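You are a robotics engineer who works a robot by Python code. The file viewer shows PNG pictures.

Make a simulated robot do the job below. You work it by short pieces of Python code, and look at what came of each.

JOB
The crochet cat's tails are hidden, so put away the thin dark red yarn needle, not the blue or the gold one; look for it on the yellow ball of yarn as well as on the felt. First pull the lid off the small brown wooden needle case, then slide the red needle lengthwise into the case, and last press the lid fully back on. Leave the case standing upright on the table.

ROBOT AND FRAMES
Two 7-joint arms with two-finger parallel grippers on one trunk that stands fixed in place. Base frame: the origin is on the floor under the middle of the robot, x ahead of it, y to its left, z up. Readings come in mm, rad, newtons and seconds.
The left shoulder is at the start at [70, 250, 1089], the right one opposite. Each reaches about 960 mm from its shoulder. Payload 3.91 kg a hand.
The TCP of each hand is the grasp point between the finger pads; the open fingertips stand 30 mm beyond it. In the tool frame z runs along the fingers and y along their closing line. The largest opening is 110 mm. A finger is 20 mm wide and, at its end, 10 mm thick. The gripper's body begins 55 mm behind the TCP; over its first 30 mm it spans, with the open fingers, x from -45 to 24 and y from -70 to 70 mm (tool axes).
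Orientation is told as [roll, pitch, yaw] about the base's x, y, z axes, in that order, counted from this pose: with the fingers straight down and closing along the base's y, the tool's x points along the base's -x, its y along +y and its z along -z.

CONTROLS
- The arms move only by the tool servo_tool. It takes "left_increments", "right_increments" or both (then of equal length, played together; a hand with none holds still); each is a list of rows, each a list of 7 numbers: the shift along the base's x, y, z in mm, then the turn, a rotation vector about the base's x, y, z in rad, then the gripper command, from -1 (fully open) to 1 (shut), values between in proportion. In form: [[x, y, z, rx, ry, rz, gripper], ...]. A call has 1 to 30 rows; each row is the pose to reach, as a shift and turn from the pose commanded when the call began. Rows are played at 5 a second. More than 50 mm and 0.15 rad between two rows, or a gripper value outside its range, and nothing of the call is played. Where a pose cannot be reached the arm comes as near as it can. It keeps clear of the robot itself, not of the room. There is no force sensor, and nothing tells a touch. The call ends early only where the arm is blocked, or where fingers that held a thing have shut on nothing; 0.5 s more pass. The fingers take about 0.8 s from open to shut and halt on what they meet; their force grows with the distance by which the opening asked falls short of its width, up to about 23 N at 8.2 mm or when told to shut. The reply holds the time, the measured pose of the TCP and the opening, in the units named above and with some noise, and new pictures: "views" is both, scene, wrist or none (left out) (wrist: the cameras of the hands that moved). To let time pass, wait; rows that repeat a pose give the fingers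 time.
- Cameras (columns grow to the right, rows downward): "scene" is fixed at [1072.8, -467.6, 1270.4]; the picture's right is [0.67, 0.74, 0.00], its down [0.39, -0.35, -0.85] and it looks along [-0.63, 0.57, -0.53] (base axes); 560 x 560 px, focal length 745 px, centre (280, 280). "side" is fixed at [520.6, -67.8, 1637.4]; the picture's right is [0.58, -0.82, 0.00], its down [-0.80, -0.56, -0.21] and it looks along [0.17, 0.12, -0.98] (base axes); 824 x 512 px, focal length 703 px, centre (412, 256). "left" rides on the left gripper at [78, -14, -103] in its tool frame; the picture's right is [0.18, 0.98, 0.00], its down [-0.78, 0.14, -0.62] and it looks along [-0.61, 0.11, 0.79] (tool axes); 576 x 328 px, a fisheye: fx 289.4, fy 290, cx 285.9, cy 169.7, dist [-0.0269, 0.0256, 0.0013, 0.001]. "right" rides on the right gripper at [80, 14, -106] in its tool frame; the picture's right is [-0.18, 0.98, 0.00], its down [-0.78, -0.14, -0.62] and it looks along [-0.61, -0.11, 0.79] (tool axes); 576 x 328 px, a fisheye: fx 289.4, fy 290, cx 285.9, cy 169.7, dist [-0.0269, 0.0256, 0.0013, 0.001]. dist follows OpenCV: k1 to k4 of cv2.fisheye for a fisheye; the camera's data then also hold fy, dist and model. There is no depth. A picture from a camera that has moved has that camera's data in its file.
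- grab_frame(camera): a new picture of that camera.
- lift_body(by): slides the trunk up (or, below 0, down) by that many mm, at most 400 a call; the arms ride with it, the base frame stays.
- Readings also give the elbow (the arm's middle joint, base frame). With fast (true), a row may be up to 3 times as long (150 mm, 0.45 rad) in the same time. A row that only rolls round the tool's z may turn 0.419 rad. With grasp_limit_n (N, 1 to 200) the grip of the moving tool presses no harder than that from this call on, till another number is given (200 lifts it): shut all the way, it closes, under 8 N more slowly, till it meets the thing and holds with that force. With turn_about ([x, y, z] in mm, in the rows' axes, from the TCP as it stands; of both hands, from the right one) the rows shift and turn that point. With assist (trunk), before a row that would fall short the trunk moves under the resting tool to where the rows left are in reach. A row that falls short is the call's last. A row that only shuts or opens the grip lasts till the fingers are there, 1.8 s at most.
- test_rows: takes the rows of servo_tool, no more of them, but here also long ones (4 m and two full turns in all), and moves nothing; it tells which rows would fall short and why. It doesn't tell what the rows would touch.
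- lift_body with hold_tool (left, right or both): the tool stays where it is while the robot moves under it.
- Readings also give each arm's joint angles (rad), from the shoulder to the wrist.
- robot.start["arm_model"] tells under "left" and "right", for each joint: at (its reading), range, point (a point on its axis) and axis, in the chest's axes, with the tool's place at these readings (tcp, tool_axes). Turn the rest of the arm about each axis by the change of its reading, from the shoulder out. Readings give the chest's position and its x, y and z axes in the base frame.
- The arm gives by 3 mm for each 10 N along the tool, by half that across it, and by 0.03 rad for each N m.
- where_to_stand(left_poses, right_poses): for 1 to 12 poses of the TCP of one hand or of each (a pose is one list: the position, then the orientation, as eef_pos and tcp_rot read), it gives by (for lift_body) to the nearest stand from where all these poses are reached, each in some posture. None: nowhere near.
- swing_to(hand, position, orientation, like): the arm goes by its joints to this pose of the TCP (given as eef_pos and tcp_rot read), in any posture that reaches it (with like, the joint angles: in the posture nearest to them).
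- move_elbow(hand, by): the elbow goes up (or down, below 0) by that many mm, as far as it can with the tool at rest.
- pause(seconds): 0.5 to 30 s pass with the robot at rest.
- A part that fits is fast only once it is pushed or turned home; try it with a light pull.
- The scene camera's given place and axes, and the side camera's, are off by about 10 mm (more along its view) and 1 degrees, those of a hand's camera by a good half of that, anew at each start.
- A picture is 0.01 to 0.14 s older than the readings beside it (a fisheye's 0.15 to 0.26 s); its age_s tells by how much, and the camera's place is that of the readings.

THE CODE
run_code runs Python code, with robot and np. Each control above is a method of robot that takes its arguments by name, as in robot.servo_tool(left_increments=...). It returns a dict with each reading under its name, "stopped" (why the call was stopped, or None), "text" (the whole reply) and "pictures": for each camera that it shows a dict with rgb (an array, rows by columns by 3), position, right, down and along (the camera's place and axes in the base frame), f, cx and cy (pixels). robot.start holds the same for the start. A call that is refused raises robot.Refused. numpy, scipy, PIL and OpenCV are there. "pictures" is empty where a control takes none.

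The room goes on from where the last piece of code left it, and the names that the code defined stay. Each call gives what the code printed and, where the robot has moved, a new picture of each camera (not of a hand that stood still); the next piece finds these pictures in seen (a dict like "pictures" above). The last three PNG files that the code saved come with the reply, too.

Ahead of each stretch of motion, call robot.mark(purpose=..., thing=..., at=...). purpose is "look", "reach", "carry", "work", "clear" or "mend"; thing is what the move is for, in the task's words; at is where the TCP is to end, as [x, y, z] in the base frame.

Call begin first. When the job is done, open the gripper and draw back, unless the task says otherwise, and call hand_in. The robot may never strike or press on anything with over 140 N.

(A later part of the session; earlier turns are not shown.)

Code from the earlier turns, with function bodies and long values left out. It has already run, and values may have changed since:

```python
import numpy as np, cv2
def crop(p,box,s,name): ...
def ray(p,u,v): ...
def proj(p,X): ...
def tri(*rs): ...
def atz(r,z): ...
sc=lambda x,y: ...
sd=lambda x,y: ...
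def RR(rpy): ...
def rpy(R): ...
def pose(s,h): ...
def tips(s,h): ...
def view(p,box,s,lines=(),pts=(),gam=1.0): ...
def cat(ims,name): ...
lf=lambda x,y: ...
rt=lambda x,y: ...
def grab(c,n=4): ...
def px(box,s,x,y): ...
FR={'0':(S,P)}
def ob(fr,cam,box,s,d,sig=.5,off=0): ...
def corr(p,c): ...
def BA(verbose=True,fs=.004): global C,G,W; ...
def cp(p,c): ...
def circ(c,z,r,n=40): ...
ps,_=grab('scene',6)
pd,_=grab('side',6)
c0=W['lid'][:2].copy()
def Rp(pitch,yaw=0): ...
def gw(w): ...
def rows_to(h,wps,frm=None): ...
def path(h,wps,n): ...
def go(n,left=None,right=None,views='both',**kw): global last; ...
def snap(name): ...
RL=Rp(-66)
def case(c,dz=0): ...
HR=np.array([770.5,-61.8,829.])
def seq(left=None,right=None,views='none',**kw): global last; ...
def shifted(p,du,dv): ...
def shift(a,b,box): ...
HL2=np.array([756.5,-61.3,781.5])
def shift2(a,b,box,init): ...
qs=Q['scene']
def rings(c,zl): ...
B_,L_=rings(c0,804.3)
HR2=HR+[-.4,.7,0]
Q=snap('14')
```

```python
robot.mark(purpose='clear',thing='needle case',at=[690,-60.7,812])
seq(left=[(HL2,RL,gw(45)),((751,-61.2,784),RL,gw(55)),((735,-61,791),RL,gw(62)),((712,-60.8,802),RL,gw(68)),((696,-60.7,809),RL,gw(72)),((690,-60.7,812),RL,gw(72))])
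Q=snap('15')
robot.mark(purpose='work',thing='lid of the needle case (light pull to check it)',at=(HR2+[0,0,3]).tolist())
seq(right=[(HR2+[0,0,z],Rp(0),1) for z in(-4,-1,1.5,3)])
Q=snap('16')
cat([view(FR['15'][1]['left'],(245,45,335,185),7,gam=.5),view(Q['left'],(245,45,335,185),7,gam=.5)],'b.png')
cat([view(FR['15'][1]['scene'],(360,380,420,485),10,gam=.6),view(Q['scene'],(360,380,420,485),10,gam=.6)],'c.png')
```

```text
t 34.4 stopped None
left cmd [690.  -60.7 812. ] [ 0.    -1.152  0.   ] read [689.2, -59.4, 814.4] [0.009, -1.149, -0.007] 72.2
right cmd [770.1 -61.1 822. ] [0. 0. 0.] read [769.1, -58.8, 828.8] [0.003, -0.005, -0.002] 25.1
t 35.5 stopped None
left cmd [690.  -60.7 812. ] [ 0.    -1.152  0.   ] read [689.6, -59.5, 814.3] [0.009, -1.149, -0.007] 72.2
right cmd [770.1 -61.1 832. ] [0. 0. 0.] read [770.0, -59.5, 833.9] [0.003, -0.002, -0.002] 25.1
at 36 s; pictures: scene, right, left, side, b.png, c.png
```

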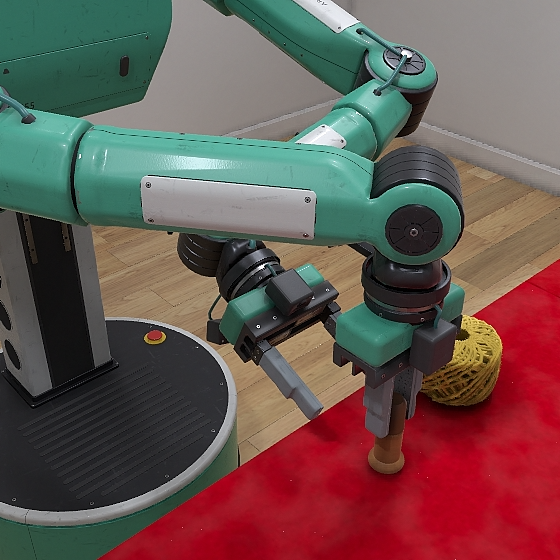

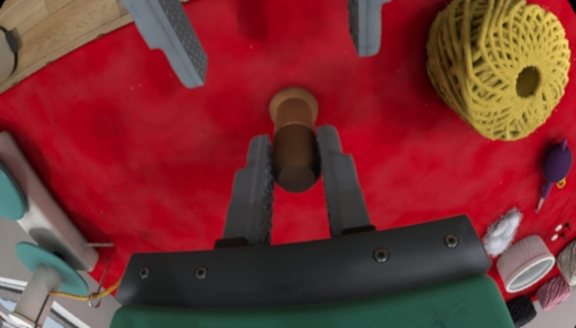

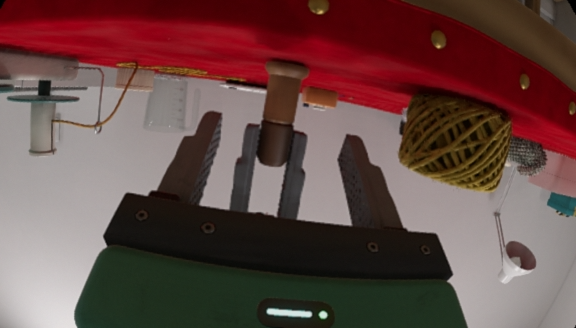

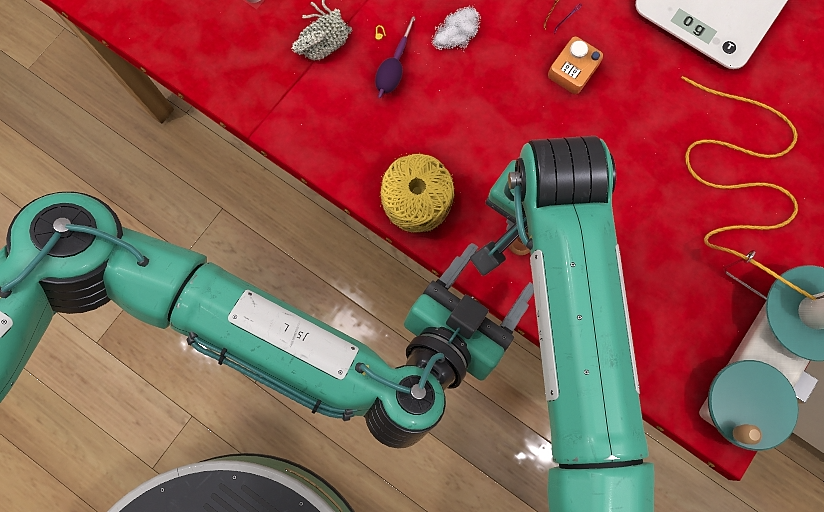

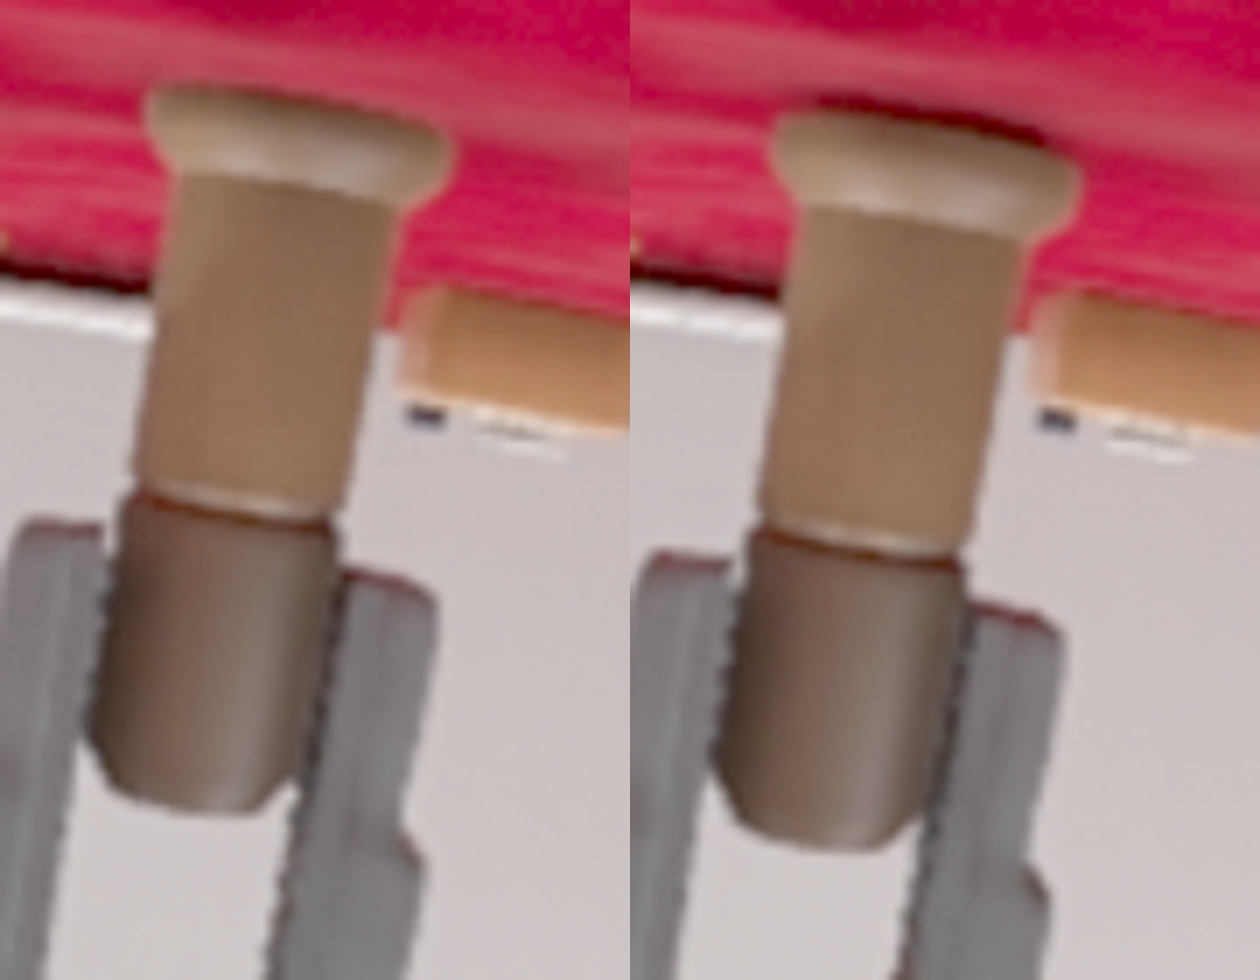

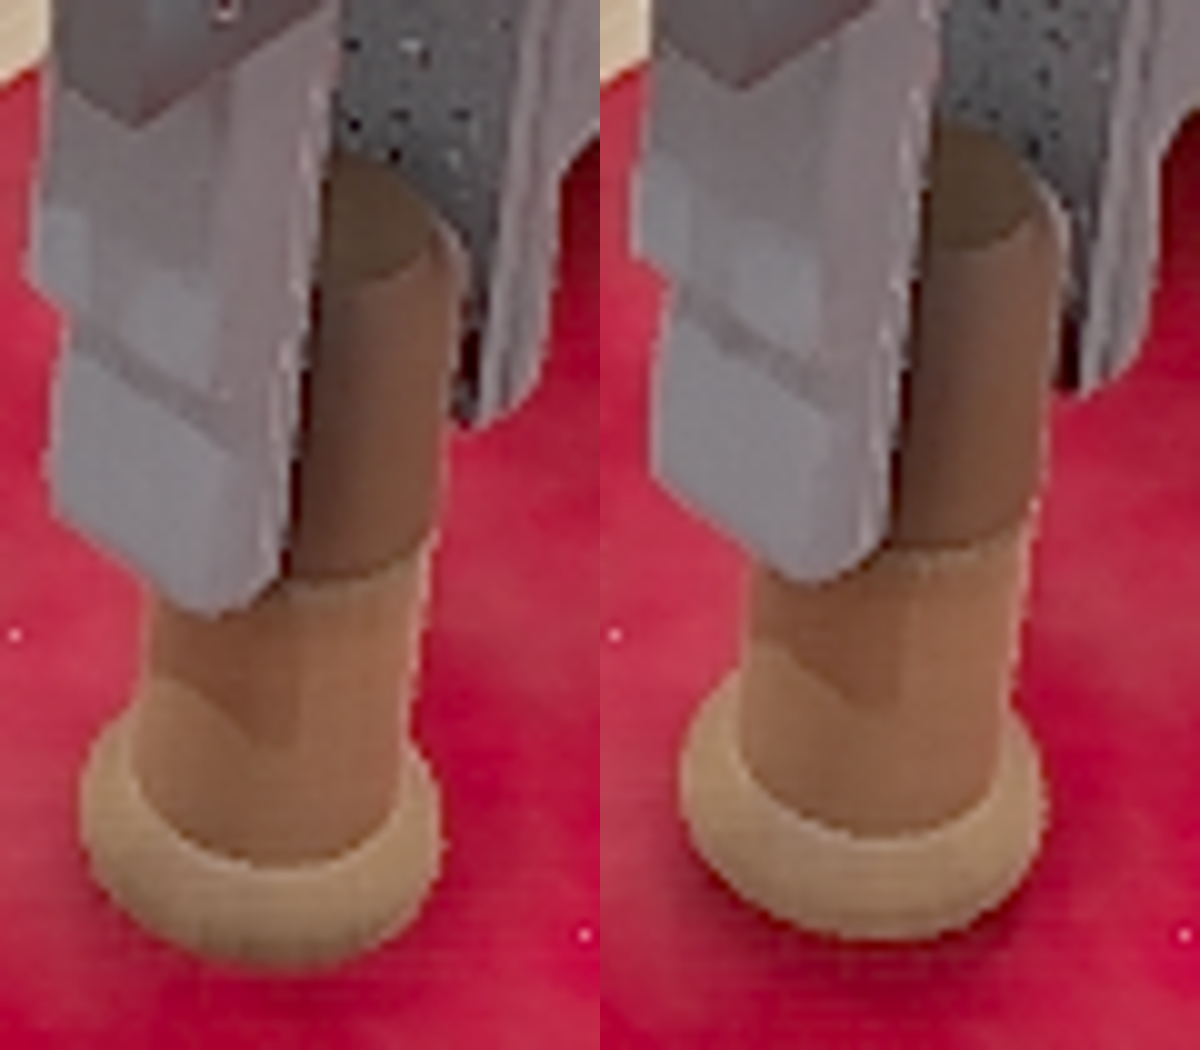

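```python
D=HR2+[0,0,-1.5]
robot.mark(purpose='carry',thing='needle case (stand it on the table)',at=D.tolist())
seq(right=[(HR2+[0,0,.5],Rp(0),1),(D,Rp(0),1)])
robot.mark(purpose='clear',thing='needle case',at=[735,-170,945])
seq(right=[(D,Rp(0),gw(29)),(D,Rp(0),gw(50))])
go(9,right=[(D+[0,0,55],Rp(0),gw(75)),((735,-170,945),Rp(0),-1)],left=[((630,-45,860),RL,-1)],views='none')
Q=snap('17')
cat([view(ps,(360,385,415,485),10,gam=.6),view(Q['scene'],(360,385,415,485),10,gam=.6)],'c.png')
print('lid',shift2(ps,Q['scene'],(372,390,410,425),(0,0)),'base',shift2(ps,Q['scene'],(363,448,408,480),(0,0)))
cat([view(pd,(280,0,680,280),2),view(Q['side'],(280,0,680,280),2)],'b.png')
```

```text
t 36.2 stopped None
left cmd [690.  -60.7 812. ] [ 0.    -1.152  0.   ] read [689.7, -59.5, 814.1] [0.009, -1.149, -0.007] 72.2
right cmd [770.1 -61.1 827.5] [0. 0. 0.] read [769.8, -60.5, 829.1] [0.003, -0.003, -0.002] 25.1
t 37.1 stopped None
left cmd [690.  -60.7 812. ] [ 0.    -1.152  0.   ] read [689.6, -59.5, 814.0] [0.009, -1.149, -0.007] 72.2
right cmd [770.1 -61.1 827.5] [0. 0. 0.] read [769.7, -60.7, 828.9] [0.005, 0.0, -0.002] 49.8
t 39.9 stopped None
left cmd [630. -45. 860.] [ 0.    -1.152  0.   ] read [630.4, -44.4, 861.0] [0.012, -1.153, -0.014] 110.0
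right cmd [ 735. -170.  945.] [0. 0. 0.] read [733.4, -169.4, 945.9] [0.005, -0.003, -0.002] 108.3
lid (array([ 0.37, -0.04]), 0.97) base (array([0.37, 0.02]), 0.96)
at 40 s; pictures: scene, right, left, side, c.png, b.png
```

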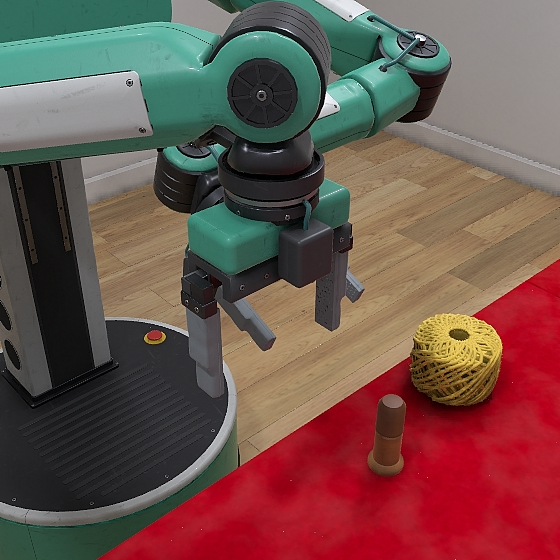

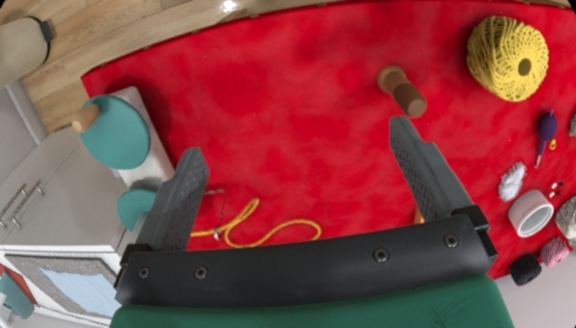

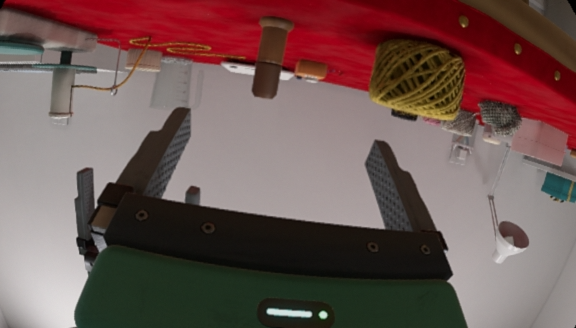

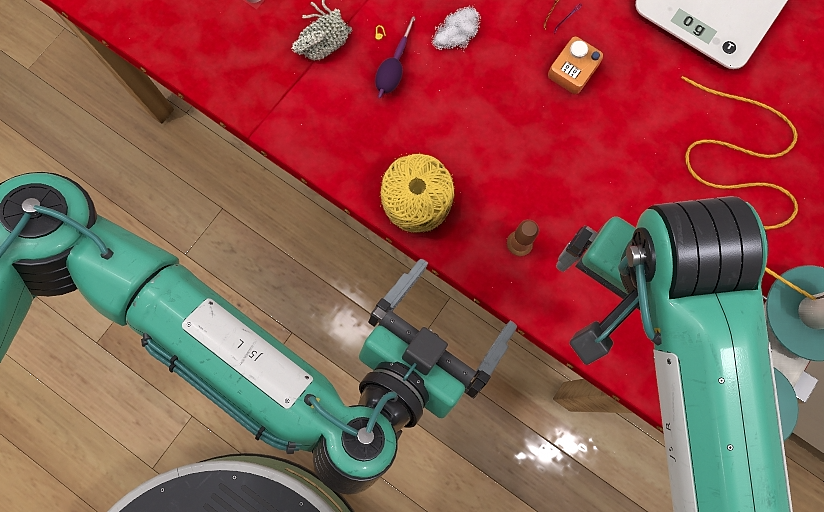

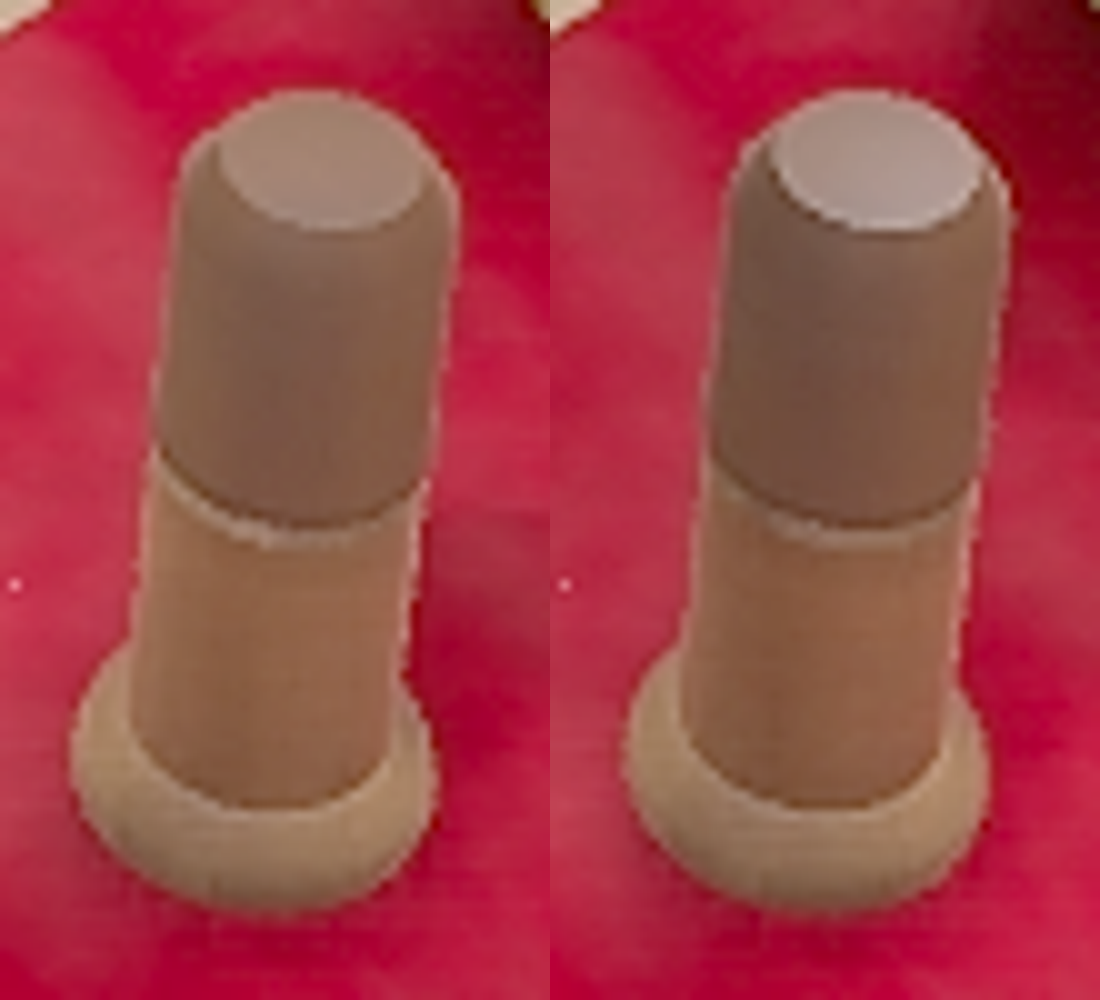

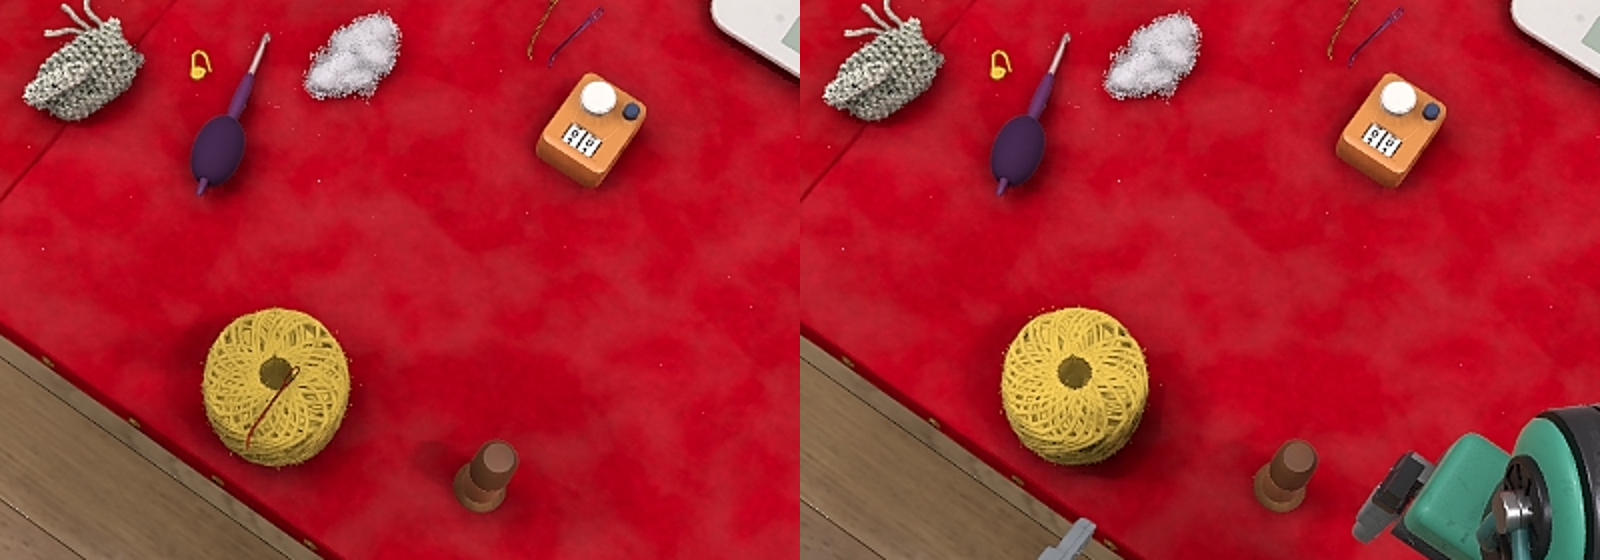

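Request:
hand_in()

```text
Handed in.
```

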